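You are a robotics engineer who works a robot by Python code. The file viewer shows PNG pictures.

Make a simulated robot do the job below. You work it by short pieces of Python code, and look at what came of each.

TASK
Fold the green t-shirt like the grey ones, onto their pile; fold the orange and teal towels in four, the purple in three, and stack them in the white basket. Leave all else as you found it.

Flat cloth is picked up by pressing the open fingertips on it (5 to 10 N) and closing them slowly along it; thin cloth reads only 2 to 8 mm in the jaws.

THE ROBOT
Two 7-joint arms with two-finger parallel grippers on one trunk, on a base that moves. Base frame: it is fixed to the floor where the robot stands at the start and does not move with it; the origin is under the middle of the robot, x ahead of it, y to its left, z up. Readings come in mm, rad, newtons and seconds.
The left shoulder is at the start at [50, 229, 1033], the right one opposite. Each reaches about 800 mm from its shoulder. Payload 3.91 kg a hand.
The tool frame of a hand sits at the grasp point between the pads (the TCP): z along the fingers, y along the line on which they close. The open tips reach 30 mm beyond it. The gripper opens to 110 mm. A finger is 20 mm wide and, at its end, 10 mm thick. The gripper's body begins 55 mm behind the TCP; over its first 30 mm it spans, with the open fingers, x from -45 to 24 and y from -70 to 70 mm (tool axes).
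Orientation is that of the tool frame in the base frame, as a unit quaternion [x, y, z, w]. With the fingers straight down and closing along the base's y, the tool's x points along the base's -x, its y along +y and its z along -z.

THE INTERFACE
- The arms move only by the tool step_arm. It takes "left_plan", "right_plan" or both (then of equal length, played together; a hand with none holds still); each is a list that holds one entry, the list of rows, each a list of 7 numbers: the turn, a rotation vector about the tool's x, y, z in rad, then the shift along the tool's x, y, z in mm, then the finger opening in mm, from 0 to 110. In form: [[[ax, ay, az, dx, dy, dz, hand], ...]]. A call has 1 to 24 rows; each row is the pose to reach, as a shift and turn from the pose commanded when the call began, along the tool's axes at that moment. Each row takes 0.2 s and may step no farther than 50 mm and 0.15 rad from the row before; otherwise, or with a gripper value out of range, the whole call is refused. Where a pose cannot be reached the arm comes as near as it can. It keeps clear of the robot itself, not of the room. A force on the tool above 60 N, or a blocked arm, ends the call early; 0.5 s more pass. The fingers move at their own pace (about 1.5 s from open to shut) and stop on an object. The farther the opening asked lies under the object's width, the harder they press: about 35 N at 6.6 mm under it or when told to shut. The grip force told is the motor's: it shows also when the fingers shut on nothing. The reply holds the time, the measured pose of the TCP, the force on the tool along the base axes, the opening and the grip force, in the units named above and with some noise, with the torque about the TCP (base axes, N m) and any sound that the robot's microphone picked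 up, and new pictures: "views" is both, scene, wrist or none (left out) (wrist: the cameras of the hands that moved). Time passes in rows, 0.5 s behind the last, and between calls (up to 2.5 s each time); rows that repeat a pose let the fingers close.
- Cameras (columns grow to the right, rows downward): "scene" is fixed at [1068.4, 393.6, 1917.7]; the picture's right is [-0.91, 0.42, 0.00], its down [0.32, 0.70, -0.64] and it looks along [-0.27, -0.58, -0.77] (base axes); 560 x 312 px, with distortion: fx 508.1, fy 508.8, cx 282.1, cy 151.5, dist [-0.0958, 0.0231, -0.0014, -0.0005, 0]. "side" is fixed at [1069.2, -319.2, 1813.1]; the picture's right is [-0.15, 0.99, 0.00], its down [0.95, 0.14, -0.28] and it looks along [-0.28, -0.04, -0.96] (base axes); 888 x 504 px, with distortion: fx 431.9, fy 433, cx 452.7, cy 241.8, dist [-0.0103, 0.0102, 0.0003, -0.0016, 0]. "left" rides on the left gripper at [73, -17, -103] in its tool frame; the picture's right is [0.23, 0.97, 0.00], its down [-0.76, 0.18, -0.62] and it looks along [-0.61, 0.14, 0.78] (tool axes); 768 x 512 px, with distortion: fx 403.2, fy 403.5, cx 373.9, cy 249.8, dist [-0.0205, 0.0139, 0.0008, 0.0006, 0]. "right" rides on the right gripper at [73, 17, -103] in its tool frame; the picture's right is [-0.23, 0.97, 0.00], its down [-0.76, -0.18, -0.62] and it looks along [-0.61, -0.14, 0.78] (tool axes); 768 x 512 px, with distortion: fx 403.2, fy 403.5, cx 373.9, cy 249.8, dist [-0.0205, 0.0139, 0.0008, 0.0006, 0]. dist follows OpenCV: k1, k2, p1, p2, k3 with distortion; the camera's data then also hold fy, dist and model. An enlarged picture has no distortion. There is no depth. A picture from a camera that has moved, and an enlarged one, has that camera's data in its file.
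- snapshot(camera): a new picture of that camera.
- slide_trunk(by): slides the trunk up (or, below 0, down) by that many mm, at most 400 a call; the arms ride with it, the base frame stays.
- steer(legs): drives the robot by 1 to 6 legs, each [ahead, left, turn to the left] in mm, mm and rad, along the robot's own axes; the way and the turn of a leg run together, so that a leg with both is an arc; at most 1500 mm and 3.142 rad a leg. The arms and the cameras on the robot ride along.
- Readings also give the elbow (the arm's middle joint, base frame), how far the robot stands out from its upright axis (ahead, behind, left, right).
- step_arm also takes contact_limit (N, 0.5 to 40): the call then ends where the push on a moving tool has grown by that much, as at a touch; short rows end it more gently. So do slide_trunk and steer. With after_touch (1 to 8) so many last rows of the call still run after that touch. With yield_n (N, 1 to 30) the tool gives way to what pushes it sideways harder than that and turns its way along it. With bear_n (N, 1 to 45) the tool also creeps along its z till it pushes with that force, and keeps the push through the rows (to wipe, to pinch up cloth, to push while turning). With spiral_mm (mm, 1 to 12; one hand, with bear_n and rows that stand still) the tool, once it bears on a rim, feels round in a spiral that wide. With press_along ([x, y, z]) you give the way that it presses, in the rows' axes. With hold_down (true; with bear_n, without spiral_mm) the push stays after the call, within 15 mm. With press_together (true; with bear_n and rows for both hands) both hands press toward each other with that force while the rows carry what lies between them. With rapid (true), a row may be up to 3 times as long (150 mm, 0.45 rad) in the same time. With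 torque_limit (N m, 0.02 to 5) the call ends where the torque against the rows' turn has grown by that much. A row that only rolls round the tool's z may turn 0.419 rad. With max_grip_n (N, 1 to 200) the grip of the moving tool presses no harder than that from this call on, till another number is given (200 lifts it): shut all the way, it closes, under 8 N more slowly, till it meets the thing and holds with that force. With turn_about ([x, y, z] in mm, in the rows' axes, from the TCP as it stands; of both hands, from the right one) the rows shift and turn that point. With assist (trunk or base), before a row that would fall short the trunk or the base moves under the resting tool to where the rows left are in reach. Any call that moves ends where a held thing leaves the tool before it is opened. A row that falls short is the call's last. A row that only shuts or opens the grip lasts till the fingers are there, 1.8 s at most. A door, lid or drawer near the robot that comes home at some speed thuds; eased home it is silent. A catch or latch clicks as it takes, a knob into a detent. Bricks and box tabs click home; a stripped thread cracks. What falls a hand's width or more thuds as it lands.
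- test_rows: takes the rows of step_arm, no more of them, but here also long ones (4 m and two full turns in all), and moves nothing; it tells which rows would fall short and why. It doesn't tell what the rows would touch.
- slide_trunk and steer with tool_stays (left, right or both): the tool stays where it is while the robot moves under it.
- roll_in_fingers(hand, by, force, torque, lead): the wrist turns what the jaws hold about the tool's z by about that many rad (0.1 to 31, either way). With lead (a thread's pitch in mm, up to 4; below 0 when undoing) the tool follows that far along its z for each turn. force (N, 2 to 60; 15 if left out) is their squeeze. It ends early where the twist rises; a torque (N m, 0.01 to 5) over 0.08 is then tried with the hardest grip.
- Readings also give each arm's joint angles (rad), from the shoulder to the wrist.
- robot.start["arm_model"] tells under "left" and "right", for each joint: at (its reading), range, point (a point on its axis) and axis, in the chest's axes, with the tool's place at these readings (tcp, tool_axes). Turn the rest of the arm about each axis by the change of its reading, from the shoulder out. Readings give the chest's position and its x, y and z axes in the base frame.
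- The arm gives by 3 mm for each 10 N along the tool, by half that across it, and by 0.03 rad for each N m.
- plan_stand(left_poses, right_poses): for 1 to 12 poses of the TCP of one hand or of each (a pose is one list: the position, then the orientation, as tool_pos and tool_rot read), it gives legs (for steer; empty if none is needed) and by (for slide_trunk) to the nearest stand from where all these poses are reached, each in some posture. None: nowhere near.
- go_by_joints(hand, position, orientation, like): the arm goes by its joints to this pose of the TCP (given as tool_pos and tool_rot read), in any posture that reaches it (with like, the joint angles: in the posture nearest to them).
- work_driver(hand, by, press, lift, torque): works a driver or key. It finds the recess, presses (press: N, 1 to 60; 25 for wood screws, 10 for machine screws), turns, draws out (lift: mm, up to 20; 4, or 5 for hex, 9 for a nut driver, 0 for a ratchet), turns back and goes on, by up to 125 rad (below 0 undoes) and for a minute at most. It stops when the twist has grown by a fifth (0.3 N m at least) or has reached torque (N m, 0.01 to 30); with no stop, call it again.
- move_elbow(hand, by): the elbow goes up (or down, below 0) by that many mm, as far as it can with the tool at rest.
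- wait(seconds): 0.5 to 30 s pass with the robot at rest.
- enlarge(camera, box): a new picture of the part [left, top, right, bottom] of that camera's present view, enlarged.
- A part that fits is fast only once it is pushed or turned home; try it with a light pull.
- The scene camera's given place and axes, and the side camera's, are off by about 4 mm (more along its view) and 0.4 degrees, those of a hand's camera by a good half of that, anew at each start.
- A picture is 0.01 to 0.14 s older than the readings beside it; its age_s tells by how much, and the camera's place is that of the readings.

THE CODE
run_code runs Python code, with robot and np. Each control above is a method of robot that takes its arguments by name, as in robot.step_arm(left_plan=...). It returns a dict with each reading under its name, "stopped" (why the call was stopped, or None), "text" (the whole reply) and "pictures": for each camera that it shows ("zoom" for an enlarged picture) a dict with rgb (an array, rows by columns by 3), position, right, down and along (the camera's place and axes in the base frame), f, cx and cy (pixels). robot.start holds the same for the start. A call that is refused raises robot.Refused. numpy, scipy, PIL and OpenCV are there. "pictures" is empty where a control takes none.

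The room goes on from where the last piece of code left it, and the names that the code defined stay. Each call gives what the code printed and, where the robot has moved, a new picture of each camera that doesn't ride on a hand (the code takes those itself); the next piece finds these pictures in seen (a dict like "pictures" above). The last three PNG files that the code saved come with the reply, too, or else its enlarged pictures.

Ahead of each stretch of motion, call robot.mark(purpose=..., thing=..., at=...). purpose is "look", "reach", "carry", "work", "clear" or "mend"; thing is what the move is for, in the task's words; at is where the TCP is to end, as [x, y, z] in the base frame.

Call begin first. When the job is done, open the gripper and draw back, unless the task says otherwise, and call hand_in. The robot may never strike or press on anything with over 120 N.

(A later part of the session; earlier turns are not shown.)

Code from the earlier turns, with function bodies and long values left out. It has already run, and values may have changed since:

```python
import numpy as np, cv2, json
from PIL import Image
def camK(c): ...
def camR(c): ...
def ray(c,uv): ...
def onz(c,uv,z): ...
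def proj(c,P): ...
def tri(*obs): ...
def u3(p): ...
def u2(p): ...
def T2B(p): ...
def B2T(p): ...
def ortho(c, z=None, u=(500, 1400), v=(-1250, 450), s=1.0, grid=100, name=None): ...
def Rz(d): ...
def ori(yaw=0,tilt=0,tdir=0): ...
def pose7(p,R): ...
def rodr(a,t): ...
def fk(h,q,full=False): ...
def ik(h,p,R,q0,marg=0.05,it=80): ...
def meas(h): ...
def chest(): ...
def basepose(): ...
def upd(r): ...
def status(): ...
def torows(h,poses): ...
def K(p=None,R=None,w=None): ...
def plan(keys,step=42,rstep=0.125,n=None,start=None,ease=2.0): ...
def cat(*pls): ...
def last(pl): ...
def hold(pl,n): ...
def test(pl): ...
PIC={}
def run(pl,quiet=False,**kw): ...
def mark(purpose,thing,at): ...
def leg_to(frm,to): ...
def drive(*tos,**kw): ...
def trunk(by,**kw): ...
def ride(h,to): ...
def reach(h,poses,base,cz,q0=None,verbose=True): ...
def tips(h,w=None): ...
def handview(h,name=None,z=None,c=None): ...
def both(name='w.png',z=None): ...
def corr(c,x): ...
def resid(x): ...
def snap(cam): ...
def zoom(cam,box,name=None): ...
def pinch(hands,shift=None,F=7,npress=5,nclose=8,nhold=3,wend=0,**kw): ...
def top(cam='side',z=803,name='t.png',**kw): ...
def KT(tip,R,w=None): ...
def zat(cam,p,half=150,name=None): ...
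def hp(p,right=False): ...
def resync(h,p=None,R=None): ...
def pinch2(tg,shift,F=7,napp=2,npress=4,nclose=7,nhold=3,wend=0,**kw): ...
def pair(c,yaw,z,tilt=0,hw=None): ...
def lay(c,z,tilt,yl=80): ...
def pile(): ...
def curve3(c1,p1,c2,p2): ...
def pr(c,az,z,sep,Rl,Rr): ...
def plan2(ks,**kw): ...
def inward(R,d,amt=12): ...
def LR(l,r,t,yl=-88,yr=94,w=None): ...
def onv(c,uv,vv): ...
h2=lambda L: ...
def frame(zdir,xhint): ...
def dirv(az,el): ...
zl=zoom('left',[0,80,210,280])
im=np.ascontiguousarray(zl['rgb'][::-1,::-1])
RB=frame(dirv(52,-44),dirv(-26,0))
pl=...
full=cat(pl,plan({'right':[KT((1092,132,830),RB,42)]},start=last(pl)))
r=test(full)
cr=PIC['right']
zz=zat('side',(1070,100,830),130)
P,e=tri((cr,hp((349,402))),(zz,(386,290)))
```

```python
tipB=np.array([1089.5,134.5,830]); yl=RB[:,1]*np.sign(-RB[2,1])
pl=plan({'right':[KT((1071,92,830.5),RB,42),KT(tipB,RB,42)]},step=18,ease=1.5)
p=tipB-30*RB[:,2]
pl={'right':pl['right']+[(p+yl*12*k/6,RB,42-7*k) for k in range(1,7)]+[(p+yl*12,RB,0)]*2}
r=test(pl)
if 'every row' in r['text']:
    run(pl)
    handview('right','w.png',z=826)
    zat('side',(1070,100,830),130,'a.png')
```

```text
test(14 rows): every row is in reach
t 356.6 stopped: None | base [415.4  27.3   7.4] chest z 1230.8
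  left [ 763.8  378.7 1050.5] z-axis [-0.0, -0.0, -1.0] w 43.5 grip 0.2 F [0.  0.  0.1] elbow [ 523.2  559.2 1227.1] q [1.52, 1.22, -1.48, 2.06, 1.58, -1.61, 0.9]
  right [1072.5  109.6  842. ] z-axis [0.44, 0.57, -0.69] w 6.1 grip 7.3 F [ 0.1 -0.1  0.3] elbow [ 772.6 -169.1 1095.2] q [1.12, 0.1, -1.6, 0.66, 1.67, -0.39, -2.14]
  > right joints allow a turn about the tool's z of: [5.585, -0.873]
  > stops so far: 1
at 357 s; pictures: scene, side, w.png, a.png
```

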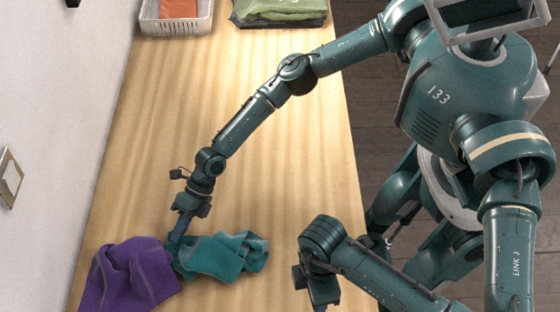

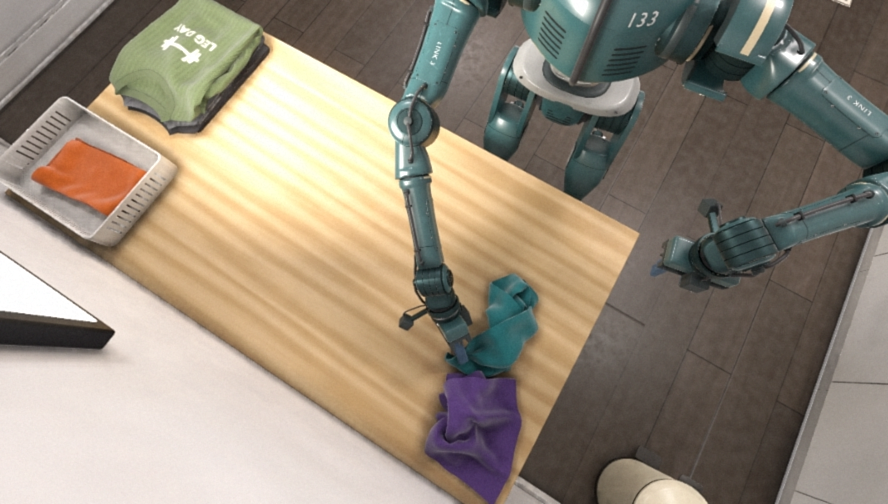

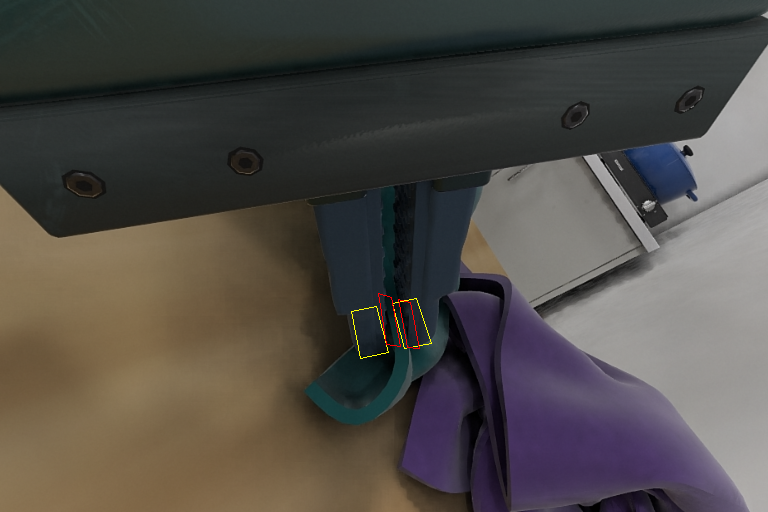

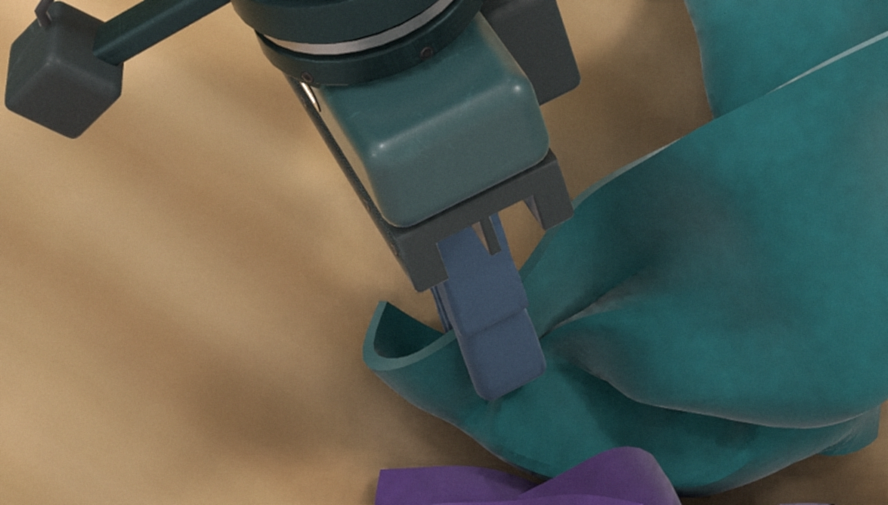

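```python
s=robot.snapshot(camera='right'); print({k:s[k] for k in s if 'width' in k or 'grip' in k})
pl=plan({'right':[KT((1072,116,862),RB,0),KT((1020,70,990),ori(130,28,45),0),KT((930,0,1160),ori(102,10,20),0),KT((880,-40,1270),ori(92,8,0),0)]},step=40)
r=test(pl)
if 'every row' in r['text']:
    mark('work','teal towel',(880,-40,1300))
    run(pl)
    both('w.png')
    zat('side',(880,0,1080),330,'a.png'); zat('scene',(880,0,1060),420,'b.png')
```

```text
{}
test(16 rows): every row is in reach
t 360.3 stopped: None | base [415.5  27.3   7.4] chest z 1230.3
  left [ 763.9  378.7 1050.5] z-axis [-0.0, -0.0, -1.0] w 43.5 grip 0.0 F [0.1 0.1 0. ] elbow [ 523.2  559.2 1227.1] q [1.53, 1.22, -1.48, 2.05, 1.58, -1.61, 0.9]
  right [ 873.6  -41.4 1298.3] z-axis [0.15, 0.01, -0.99] w 5.4 grip 5.1 F [-0.1 -0.2 -1.2] elbow [ 725.2 -306.  1406.2] q [2.26, 0.54, -1.69, 1.57, 2.04, -1.74, -0.44]
  > right joints allow a turn about the tool's z of: [3.84, -2.618]
  > stops so far: 1
at 362 s; pictures: scene, side, w.png, a.png, b.png
```

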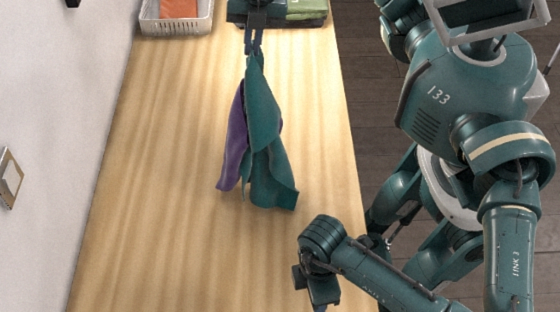

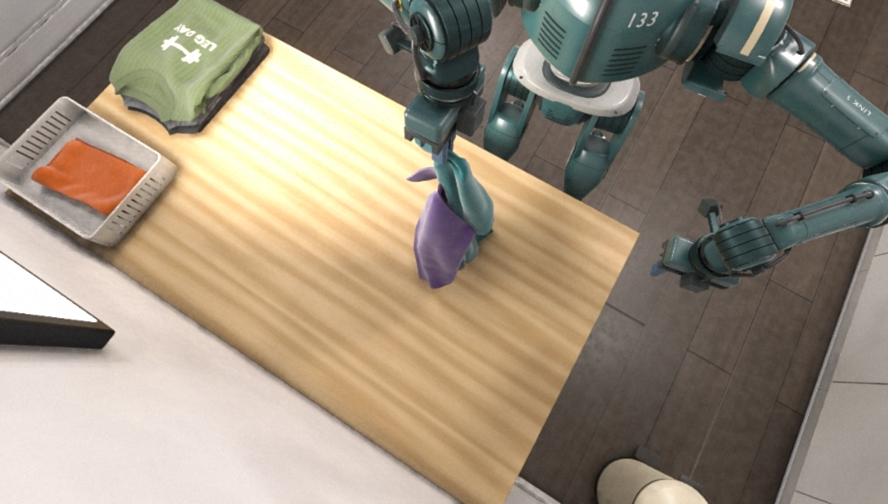

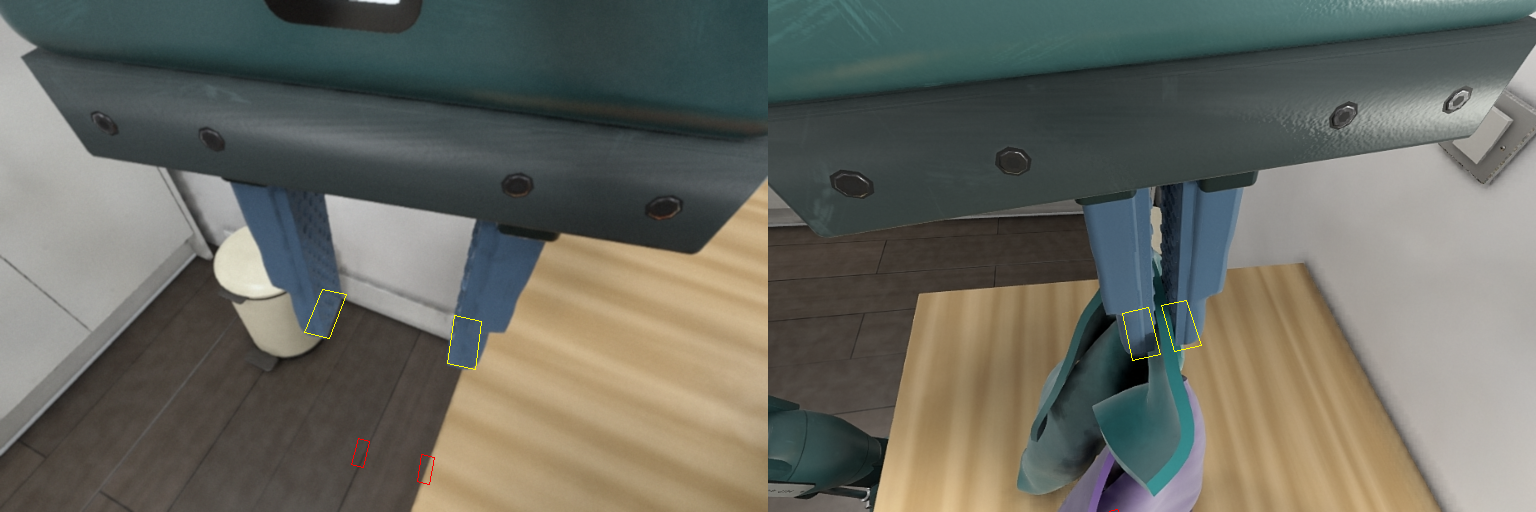

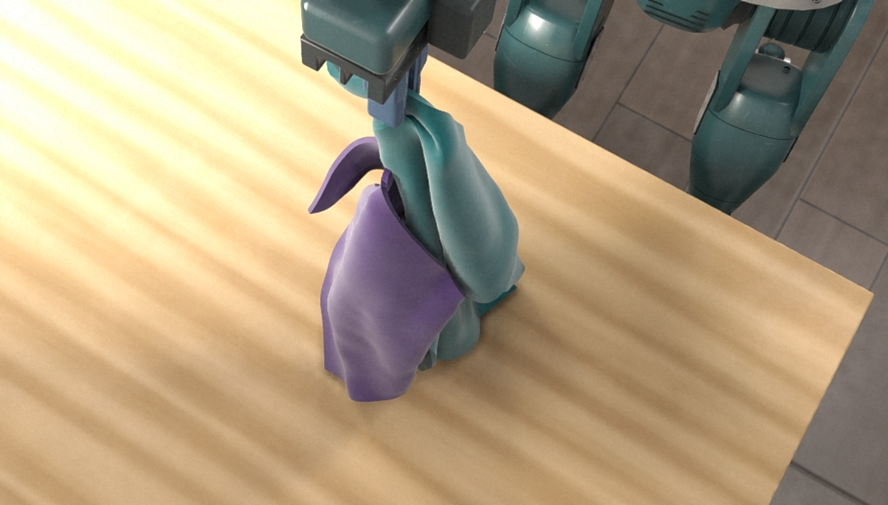

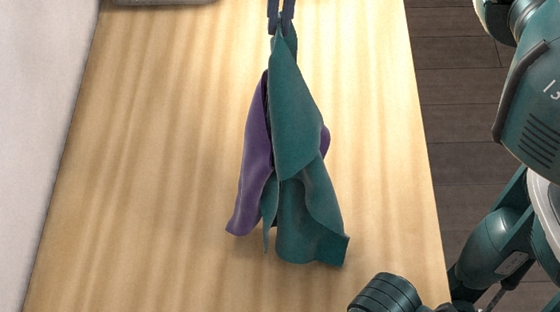

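```python
z1=zat('side',(890,-50,1170),120,'a.png'); z2=zat('scene',(890,-40,1150),150); Image.fromarray(z2['rgb']).resize((1120,624),Image.LANCZOS).save('b.png')
zr=zoom('right',[250,0,550,200]); Image.fromarray(np.ascontiguousarray(zr['rgb'][::-1,::-1])).save('c.png')
```

```text
at 365 s; pictures: a.png, b.png, c.png
```

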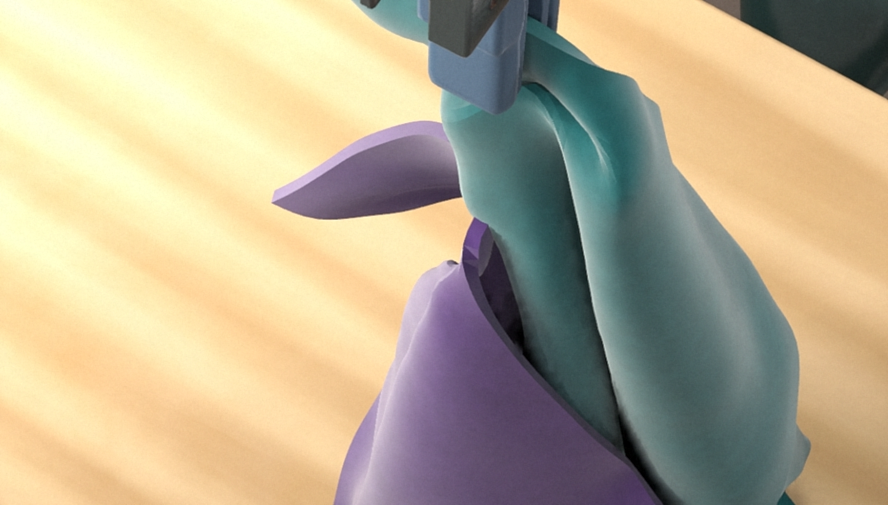

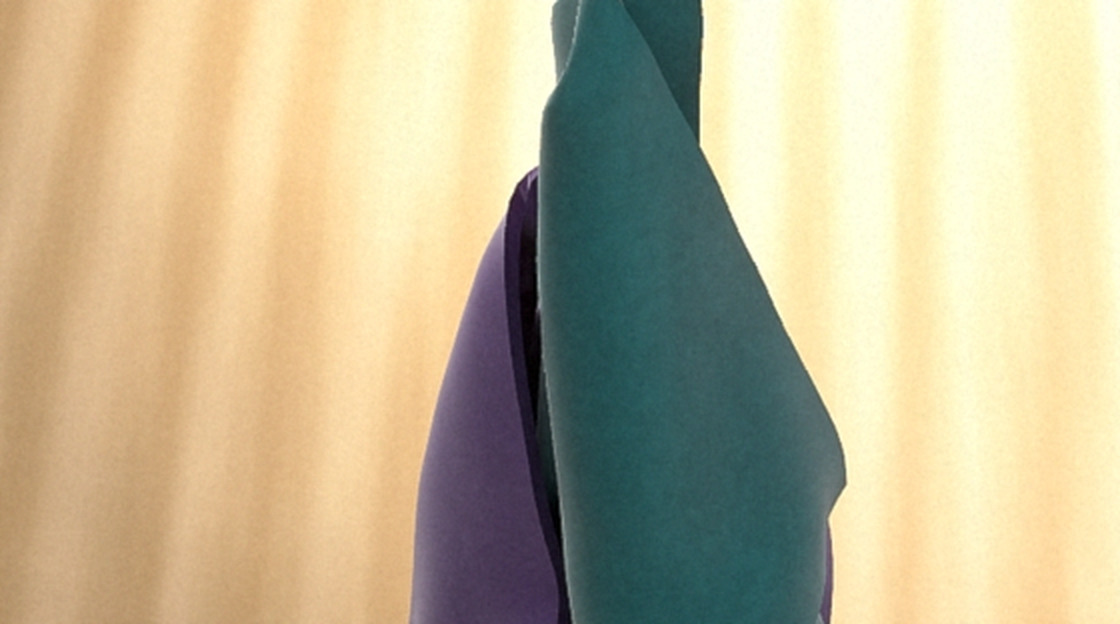

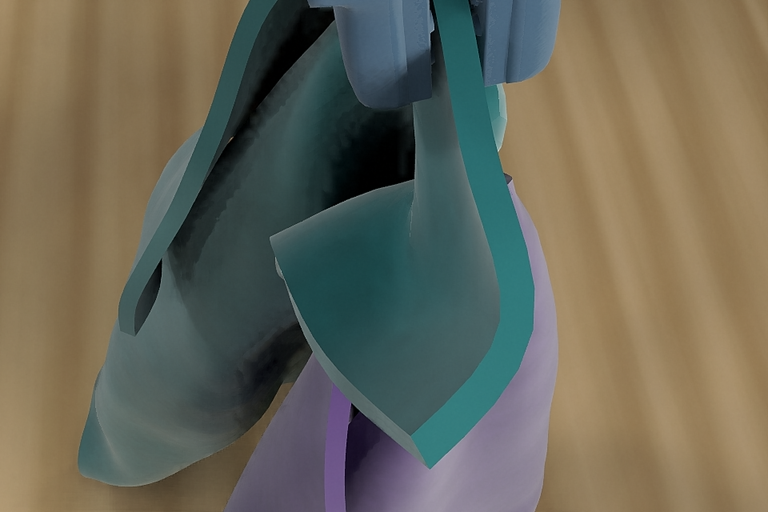

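```python
z1=zoom('side',[370,150,570,300],'a.png'); z2=zoom('scene',[190,70,330,220]); Image.fromarray(z2['rgb']).resize((1680,936),Image.LANCZOS).save('b.png')
handview('right','c.png');
```

```text
at 365 s; pictures: a.png, b.png, c.png
```

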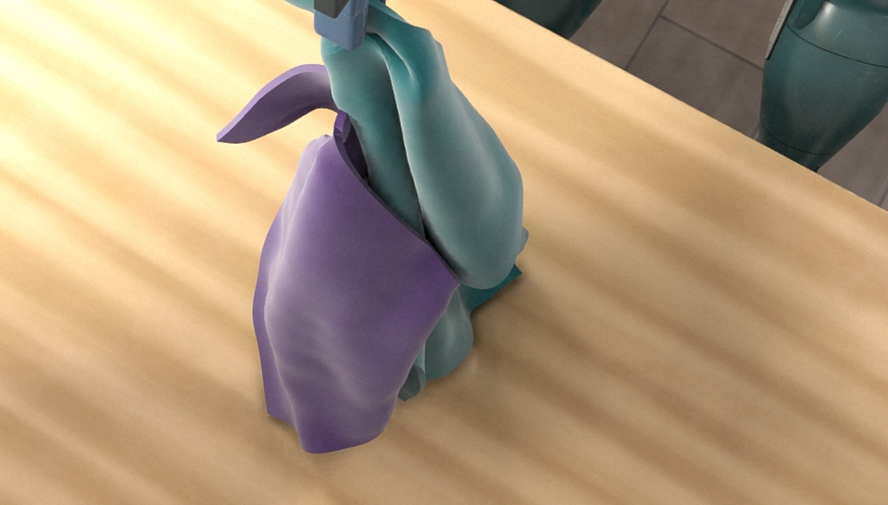

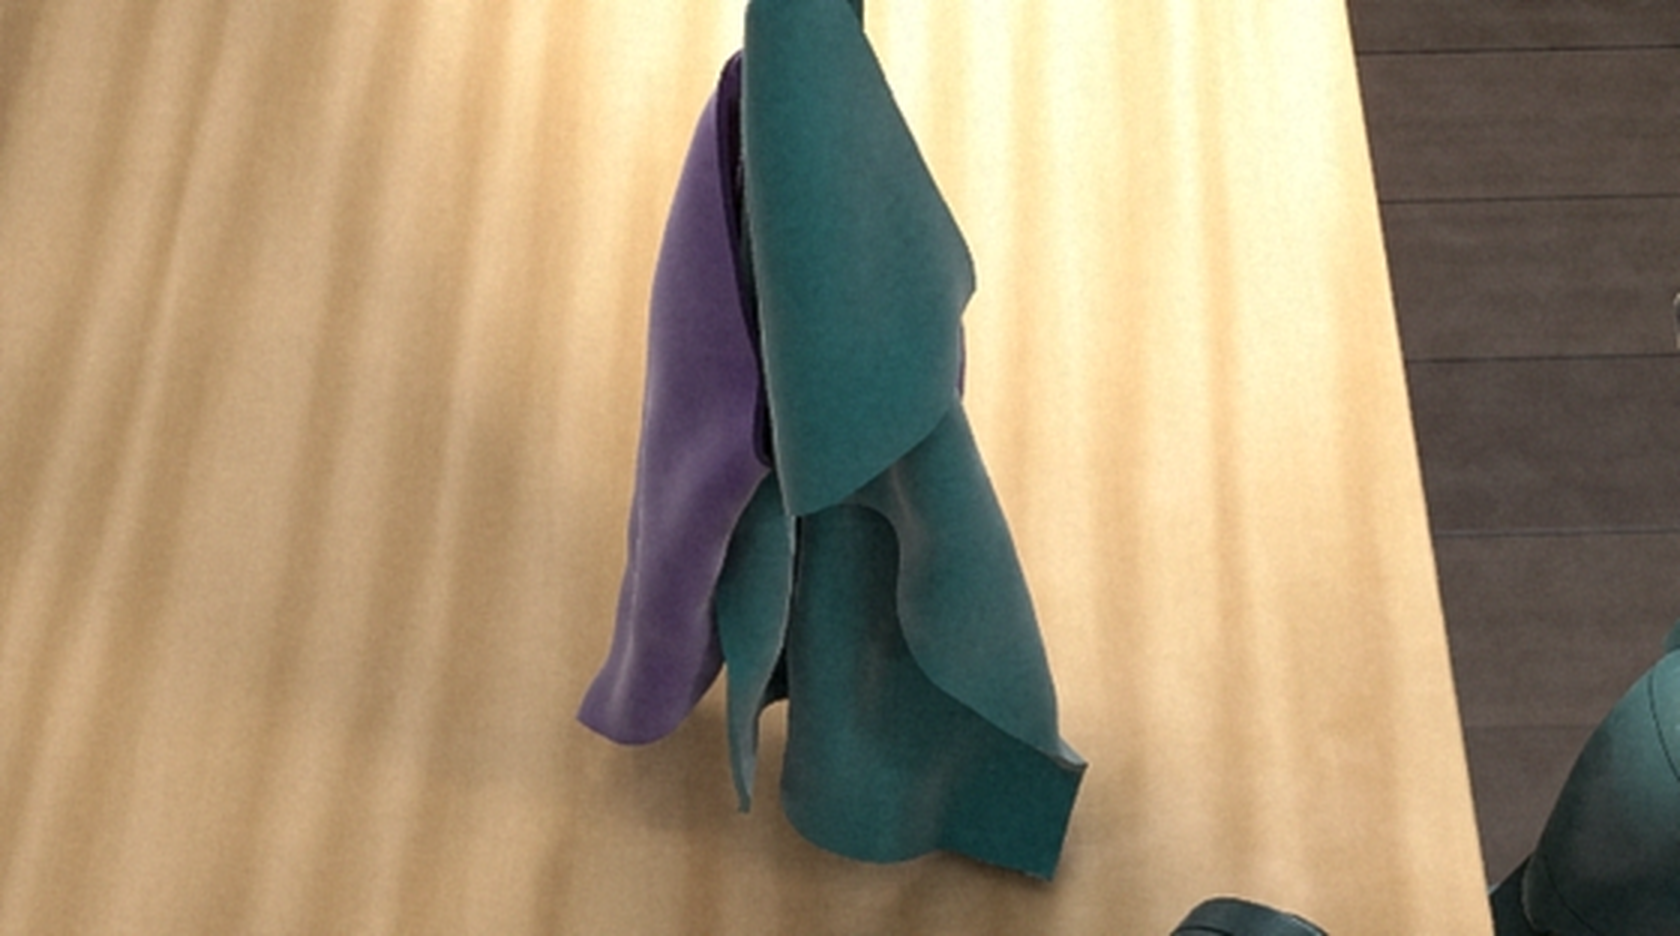

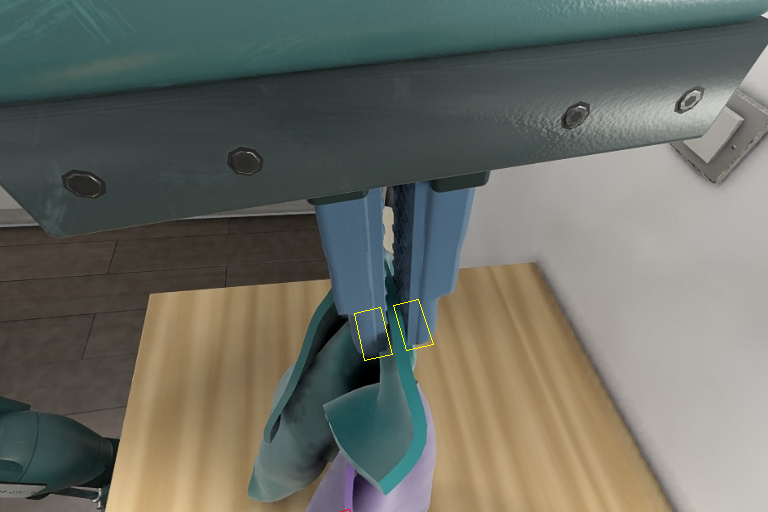

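```python
cr=PIC['right']
for n,a,b_ in [('purple bottom',(306,450),(580,718)),('purple bottom2',(380,434),(650,743)),('purple left corner',(459,282),(765,463)),('link',(342,114),(738,55)),('teal flap',(402,400),(745,810)),('teal D',(521,273),(1050,880)),('teal cone bottom',(480,288),(793,515))]:
    P,e=tri((z1,a),(z2,np.array(b_)/3)); print(n,B2T(P),e)
P,e=tri((cr,hp((270,440))),(z2,np.array((975,290))/3)); print('A',B2T(P),e)
print('ear ray',[np.round(B2T(onz(z1,(217,140),z))).tolist() for z in (1150,1100,1050,1000)])
print('purple hem'); curve3(z1,[(350,160),(385,200),(425,240)],z2,np.array([(725,70),(722,150),(740,270),(755,380),(760,460)])/3)
print('purple far silhouette'); 
for p in [(655,280),(640,450),(622,620)]:
    print([np.round(onv(z2,np.array(p)/3,vv)).tolist() for vv in (-80,-40,0)])
```

```text
purple bottom [983.9 -20.9 849. ] [0.8, 0.8]
purple bottom2 [952.4  18.8 882.6] [3.1, 3.1]
purple left corner [ 893.3   33.6 1071.2] [0.9, 0.9]
link [ 893.5  -35.1 1204.9] [2.0, 2.0]
teal flap [916.1  14.1 827.8] [1.7, 1.7]
teal D [787.7  38.2 806.1] [0.1, 0.1]
teal cone bottom [ 884.6   42.9 1052.7] [1.4, 1.4]
A [ 817.8  -22.3 1099.6] [1.9, 1.9]
ear ray [[915.0, -96.0, 1150.0], [901.0, -112.0, 1100.0], [886.0, -128.0, 1050.0], [871.0, -145.0, 1000.0]]
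purple hem
(350, 160) [ 901.4  -26.5 1182.6] [0.0, 0.0]
(385, 200) [ 899.7   -8.6 1150.2] [0.0, 0.0]
(425, 240) [ 895.9   12.8 1112.7] [0.0, 0.0]
purple far silhouette
[[937.0, -80.0, 1050.0], [933.0, -40.0, 1091.0], [928.0, 0.0, 1132.0]]
[[951.0, -80.0, 952.0], [946.0, -40.0, 997.0], [941.0, 0.0, 1043.0]]
[[969.0, -80.0, 840.0], [963.0, -40.0, 891.0], [956.0, 0.0, 942.0]]
at 365 s; pictures: none, as the robot has not moved
```

```python
z1=zat('side',(960,0,870),110,'a.png'); z2=zat('scene',(950,0,870),110); Image.fromarray(z2['rgb']).resize((1120,624),Image.LANCZOS).save('b.png')
RP=frame(dirv(-55,-28),(0,0,-1)); print(np.round(RP,2))
reach('left',[KT((850,250,960),ori(-25,25,-50))[:2],KT((930,60,900),RP)[:2],KT((975,-15,868),RP)[:2],KT((930,200,1000),ori(-60,45,-60))[:2],KT((880,330,1180),ori(-80,50,-90))[:2]],basepose(),1231);
```

```text
[[-0.3  0.8  0.5]
 [ 0.4  0.6 -0.7]
 [-0.9  0.  -0.5]]
left [841.9 259.7 987.2] err 0.0 0.0 q [1.33, 1.01, -1.52, 1.99, 1.4, -1.05, 0.41] elbow [ 578.9  533.1 1188.3] d 367 
left [914.8  81.7 914.1] err 0.0 0.0 q [1.07, 0.59, -1.63, 1.63, 0.97, -0.19, 0.15] elbow [ 647.6  446.6 1100.4] d 447 
left [959.8   6.7 882.1] err 0.0 0.0 q [1.1, 0.28, -1.72, 1.28, 1.07, -0.11, 0.13] elbow [ 693.4  361.7 1090. ] d 514 
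left [ 919.4  218.4 1021.2] err 0.0 0.0 q [1.62, 0.86, -1.87, 1.71, 1.99, -0.59, -0.6] elbow [ 621.1  510.  1234.8] d 430 
left [ 880.   353.  1199.3] err 0.0 0.0 q [1.77, 0.99, -1.58, 1.29, 2.49, -1.55, -1.15] elbow [ 585.9  530.3 1267.1] d 512
at 365 s; pictures: a.png, b.png
```

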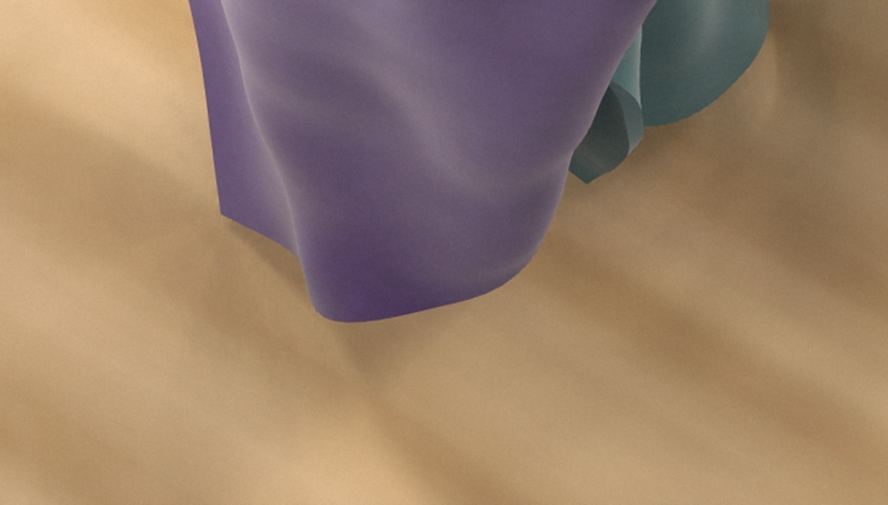

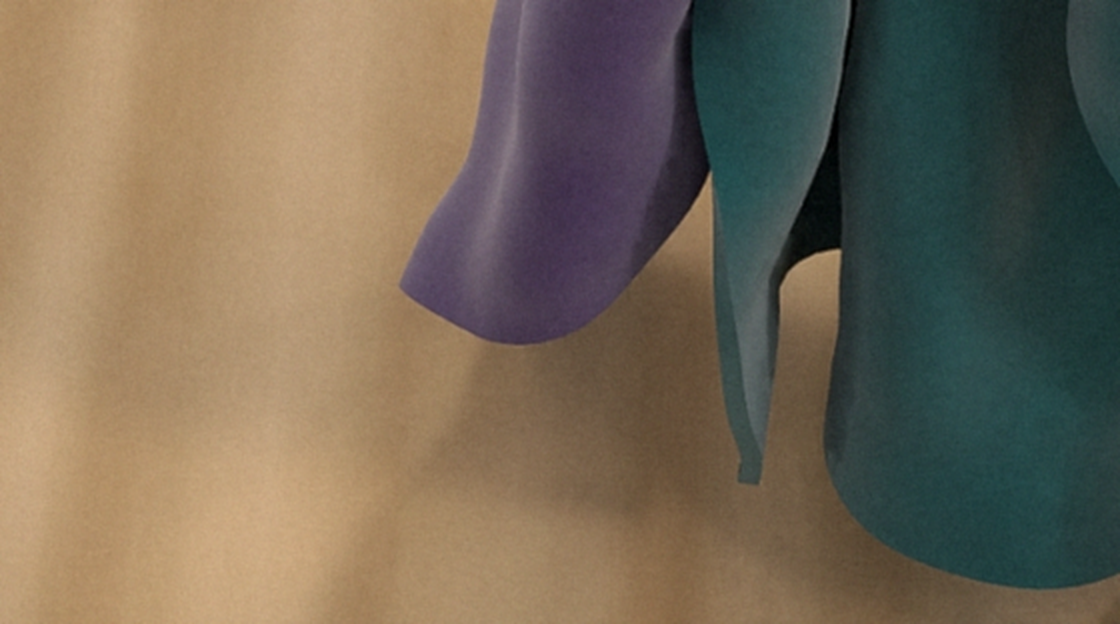

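```python
RP=frame(dirv(-55,-25),(0,0,-1))
pl=plan2([(KT((755,290,1050),ori(-15,32,-55),44),KT((875,-45,1290),ori(20,4,0),0)),(KT((765,130,1090),RP,44),KT((870,-50,1300),ori(-55,0,0),0))],step=36)
r=test(pl)
if 'every row' in r['text']:
    mark('mend','purple towel',(800,20,1130))
    run(pl,max_grip_n=200)
    both('w.png')
    z1=zat('side',(850,-30,1130),220,'a.png'); z2=zat('scene',(850,-30,1100),280); Image.fromarray(z2['rgb']).resize((1120,624),Image.LANCZOS).save('b.png')
```

```text
test(23 rows): left hand would fall short: row 21, 22, 23 (row 21: joint 4 at its end (1 is at the shoulder); short by 18.0 mm and 0.087 rad; the last pose is in reach with the trunk moved by 50.0 mm; with assist the robot looks for a place from which the rows are in reach)
at 365 s; pictures: scene, side
```

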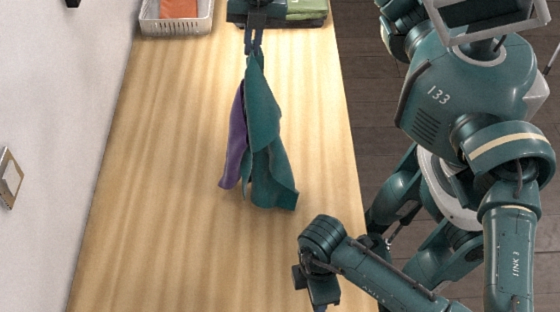

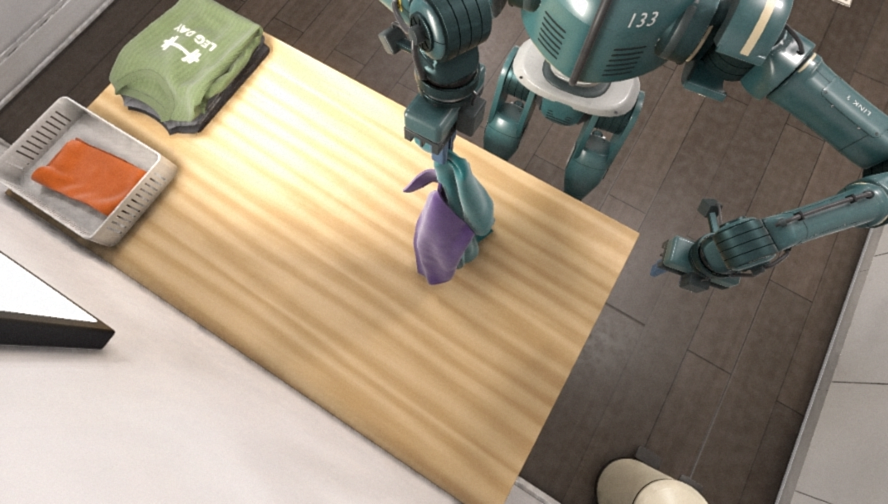

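```python
RP=frame(dirv(-68,-25),(0,0,-1))
pl=plan2([(KT((790,290,1050),ori(-15,32,-65),44),KT((890,-60,1290),ori(20,6,0),0)),(KT((825,130,1085),RP,44),KT((900,-80,1300),ori(-55,6,20),0))],step=36)
r=test(pl)
if 'every row' in r['text']:
    mark('mend','purple towel',(850,20,1130))
    run(pl,max_grip_n=200)
    both('w.png')
    z1=zat('side',(880,-50,1130),220,'a.png'); z2=zat('scene',(880,-50,1100),280); Image.fromarray(z2['rgb']).resize((1120,624),Image.LANCZOS).save('b.png')
```

```text
test(23 rows): every row is in reach
t 370.2 stopped: None | base [415.6  27.3   7.4] chest z 1231.0
  left [ 815.2  155.6 1098.6] z-axis [0.34, -0.84, -0.42] w 43.5 grip 0.0 F [-0.1 -0.6 -0.3] elbow [ 553.3  542.3 1174.2] q [1.18, 1.08, -1.31, 2.15, 1.87, -0.53, -0.56]
  right [ 897.3  -81.  1329.5] z-axis [0.1, 0.04, -0.99] w 2.7 grip 34.8 F [-0.2 -0.1 -1.1] elbow [ 679.4 -305.1 1453.9] q [2.53, 0.5, -2.09, 1.41, 2.3, -1.65, 1.84]
  > left joints allow a turn about the tool's z of: [2.443, -4.363]
  > right joints allow a turn about the tool's z of: [1.396, -5.061]
  > stops so far: 1
at 371 s; pictures: scene, side, w.png, a.png, b.png
```

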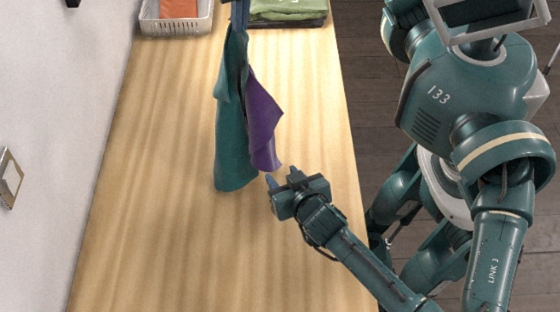

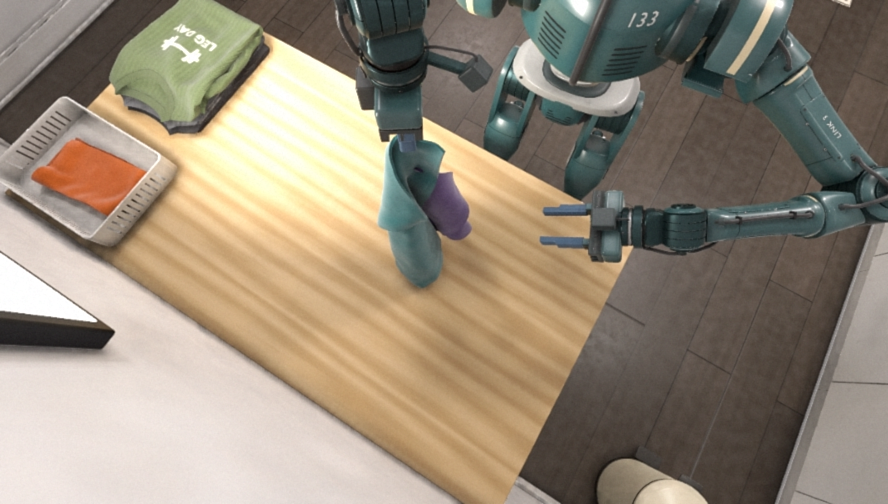

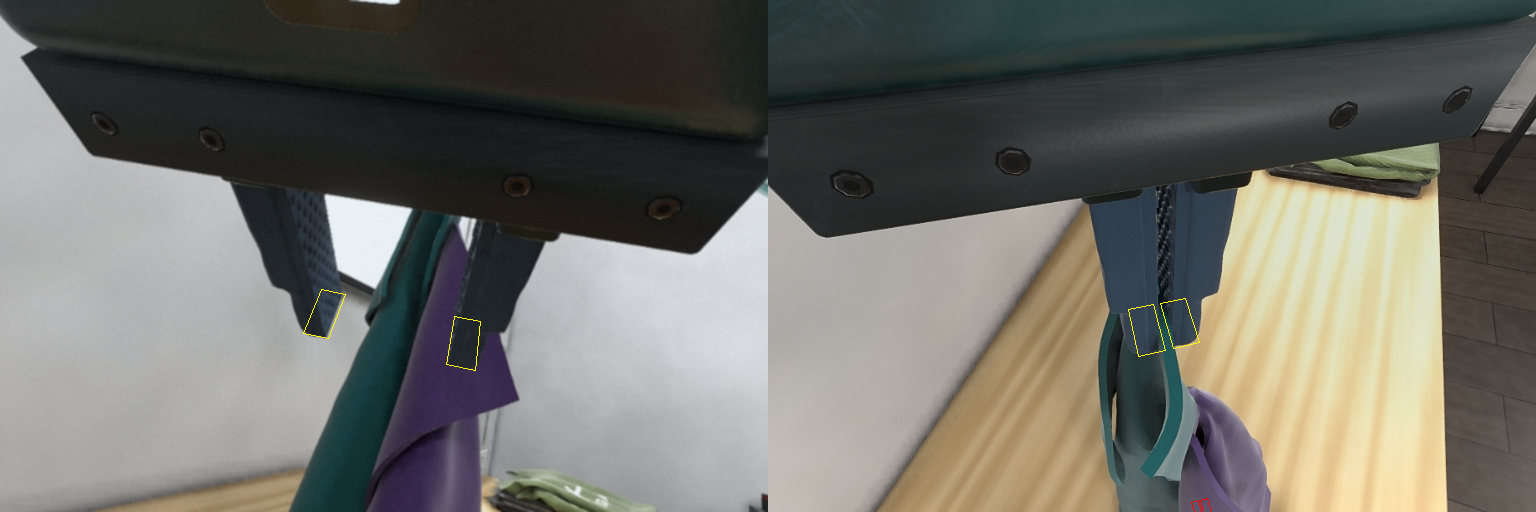

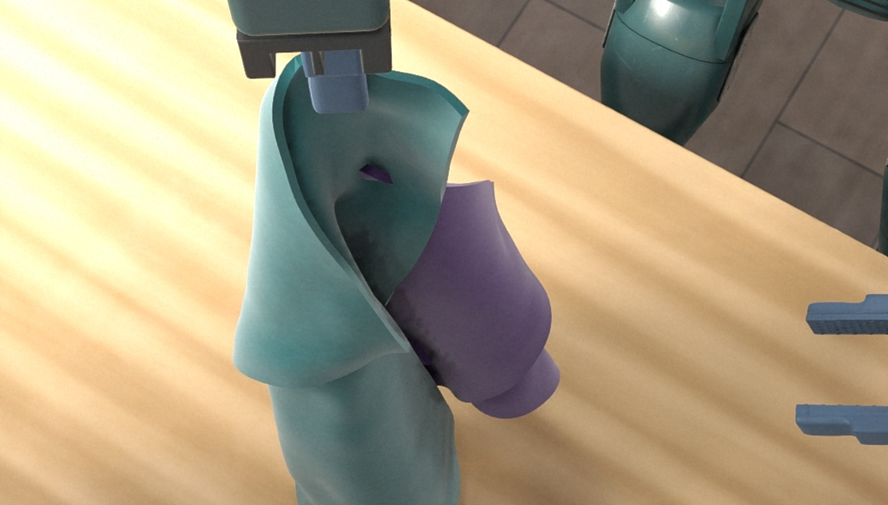

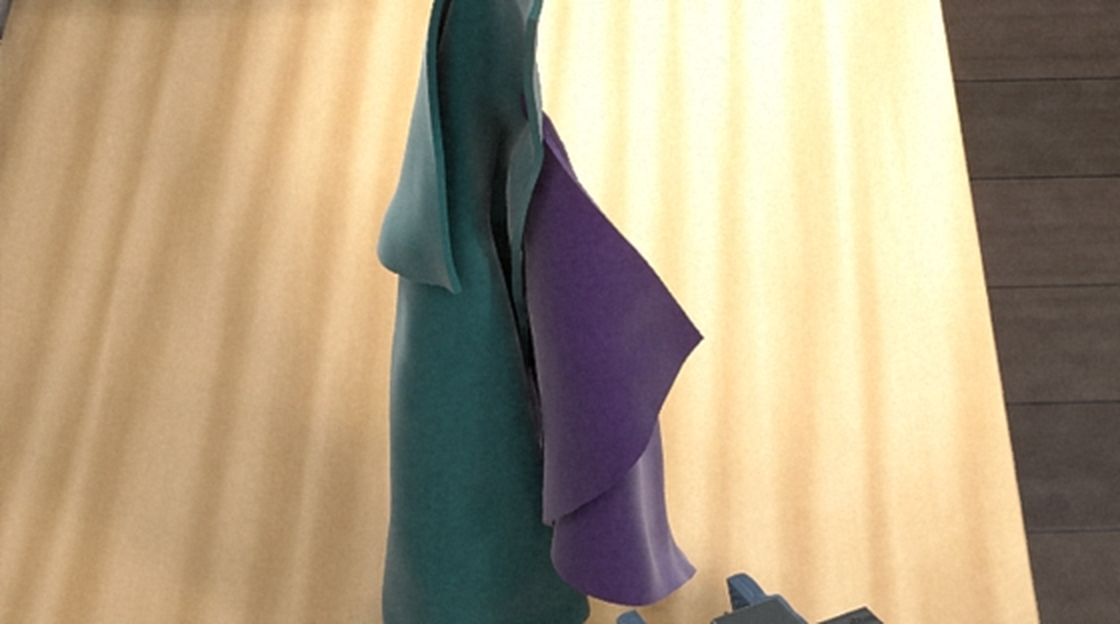

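```python
cl=PIC['left']
P,e=tri((cl,hp((519,400))),(z2,np.array((702,338))/2),(z1,(491,181))); P0=B2T(P); print('corner',P0,e)
print('long hem'); curve3(z2,np.array([(680,368),(662,405),(650,440),(620,478),(580,505)])/2,cl,[hp(p) for p in [(519,400),(490,411),(460,420),(430,432),(400,452),(378,480),(370,505)]])
print('short hem'); curve3(z2,np.array([(680,310),(640,258),(600,210),(560,160)])/2,z1,[(491,181),(470,183),(447,185),(420,185),(390,180)])
P,e=tri((z2,np.array((524,100))/2),(z1,(375,172))); print('link',B2T(P),e)
P,e=tri((z2,np.array((458,291))/2),(z1,(408,350))); print('teal A',B2T(P),e)
```

```text
corner [ 810.   -65.8 1064.2] [2.2, 0.7, 1.7]
long hem
[340. 184.] [ 821.4  -53.2 1056.1] [0.0, 0.0]
[331.  202.5] [ 831.2  -34.2 1048.9] [0.1, 0.1]
[325. 220.] [ 837.9  -14.6 1044.1] [0.0, 0.0]
[310. 239.] [ 853.6    0.2 1032.2] [0.2, 0.2]
[290.  252.5] [ 875.2   -2.2 1008.9] [0.1, 0.1]
short hem
[340. 155.] [ 820.8  -65.2 1086.3] [0.0, 0.0]
[320. 129.] [ 840.4  -52.9 1135.1] [0.0, 0.0]
[300. 105.] [ 858.8  -50.4 1169.6] [0.0, 0.0]
[280.  80.] [ 876.1  -43.7 1207.5] [0.0, 0.0]
link [ 892.7  -73.  1219.1] [0.2, 0.2]
teal A [ 930.5  -38.6 1128.9] [1.0, 1.0]
at 371 s; pictures: none, as the robot has not moved
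```

```python
RP=frame(dirv(-32,-18),(0,0,-1))
pl=plan2([(KT((828,68,1085),RP,50),KT((912,-50,1300),ori(-108,6,20),0))],step=30)
full={'left':pl['left']+plan({'left':[KT((890,25,1066),RP,50)]},start={'left':pl['left'][-1]})['left']}; full['right']=pl['right']+[pl['right'][-1]]*(len(full['left'])-len(pl['right']))
r=test(full)
if 'every row' in r['text']:
    run(pl)
    handview('left','w.png')
    z1=zat('side',(870,20,1100),160,'a.png'); z2=zat('scene',(870,20,1080),200); Image.fromarray(z2['rgb']).resize((1120,624),Image.LANCZOS).save('b.png')
```

```text
test(14 rows): every row is in reach
t 373.5 stopped: None | base [415.5  27.3   7.4] chest z 1230.3
  left [ 804.5   83.9 1095.3] z-axis [0.81, -0.5, -0.3] w 49.5 grip 0.0 F [ 0.1 -0.6 -0.6] elbow [ 599.5  459.7 1057. ] q [0.8, 0.66, -1.18, 2.46, 0.09, -1.1, 0.97]
  right [ 909.4  -51.  1329.6] z-axis [0.11, 0.04, -0.99] w 2.7 grip 34.6 F [-0.3 -0.1 -1. ] elbow [ 682.4 -270.5 1465.9] q [2.54, 0.38, -2.17, 1.32, 2.38, -1.6, 2.72]
  > left joints allow a turn about the tool's z of: [5.585, -2.443]
  > right joints allow a turn about the tool's z of: [0.349, -5.934]
  > stops so far: 1
at 375 s; pictures: scene, side, w.png, a.png, b.png
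```

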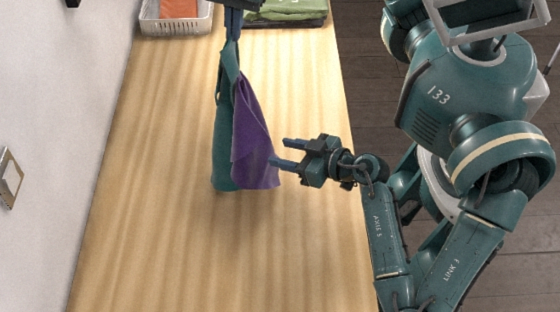

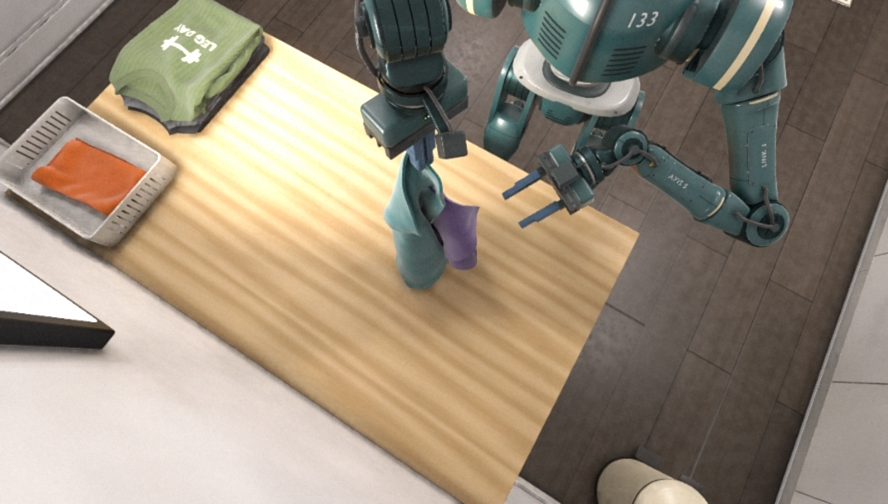

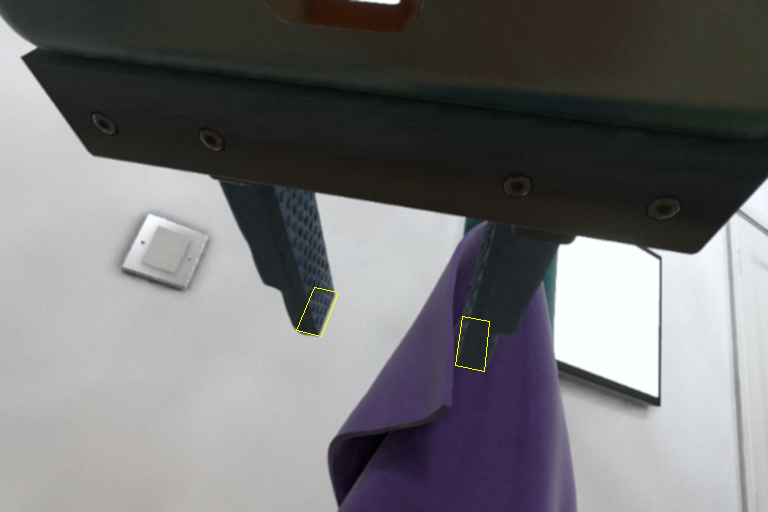

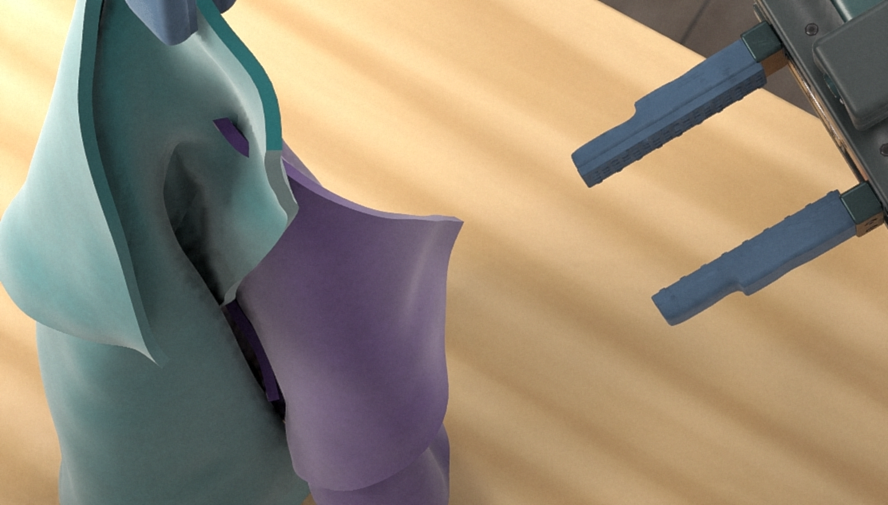

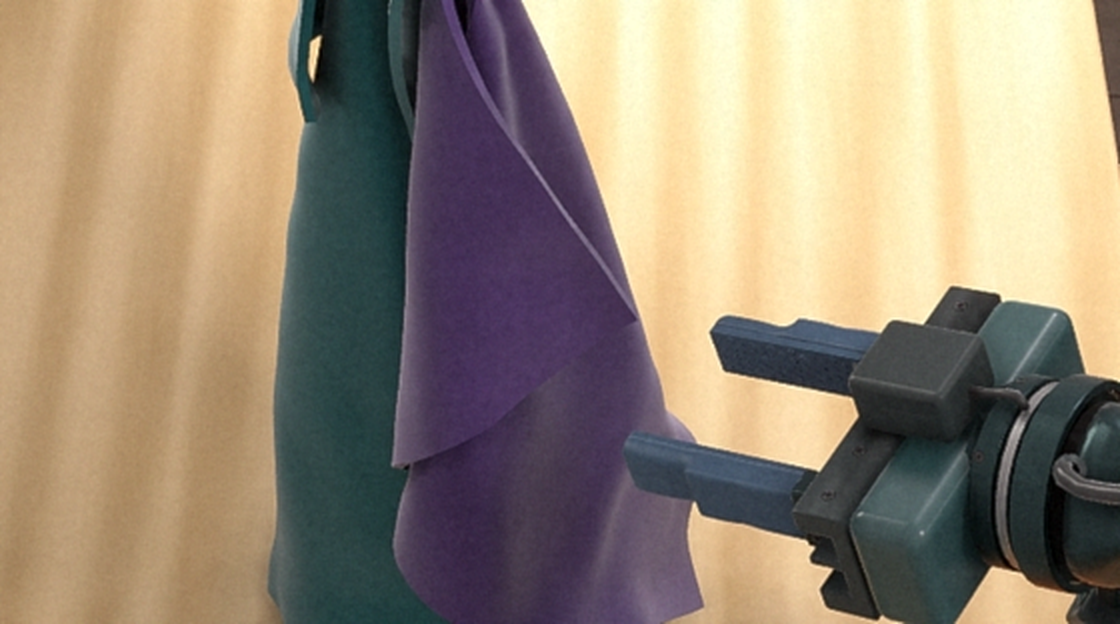

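```python
cl=snap('left'); z1=zat('side',(870,20,1100),160); z2=zat('scene',(870,20,1080),200)
handview('left','w.png',c=cl); Image.fromarray(z1['rgb']).save('a.png')
P,e=tri((cl,hp((449,407))),(z2,np.array((636,320))/2),(z1,(461,221))); P0=B2T(P); print('corner',P0,e)
print('long hem'); curve3(z2,np.array([(590,350),(545,385),(490,428),(440,455)])/2,cl,[hp(p) for p in [(449,407),(430,420),(400,429),(360,434),(338,437),(330,460)]])
print('short hem'); curve3(z2,np.array([(605,272),(570,222),(530,163),(490,100)])/2,z1,[(461,221),(440,218),(390,216),(350,205),(320,188),(290,160)])
```

```text
corner [ 845.8   17.9 1067.2] [7.4, 4.2, 3.5]
long hem
[295. 175.] [ 860.    21.4 1060.3] [0.0, 0.0]
[272.5 192.5] [ 876.7   29.  1050.4] [0.1, 0.1]
[245. 214.] [ 897.    42.  1042.3] [0.0, 0.0]
[220.  227.5] [ 915.7   45.7 1032.1] [0.0, 0.0]
short hem
[302.5 136. ] [ 854.4  -24.1 1052.3] [0.0, 0.0]
[285. 111.] [ 866.1  -16.2 1088.2] [0.0, 0.0]
[265.   81.5] [ 878.9  -10.2 1125.2] [0.0, 0.0]
[245.  50.] [ 891.    -7.6 1159.1] [0.0, 0.0]
at 375 s; pictures: w.png, a.png
```

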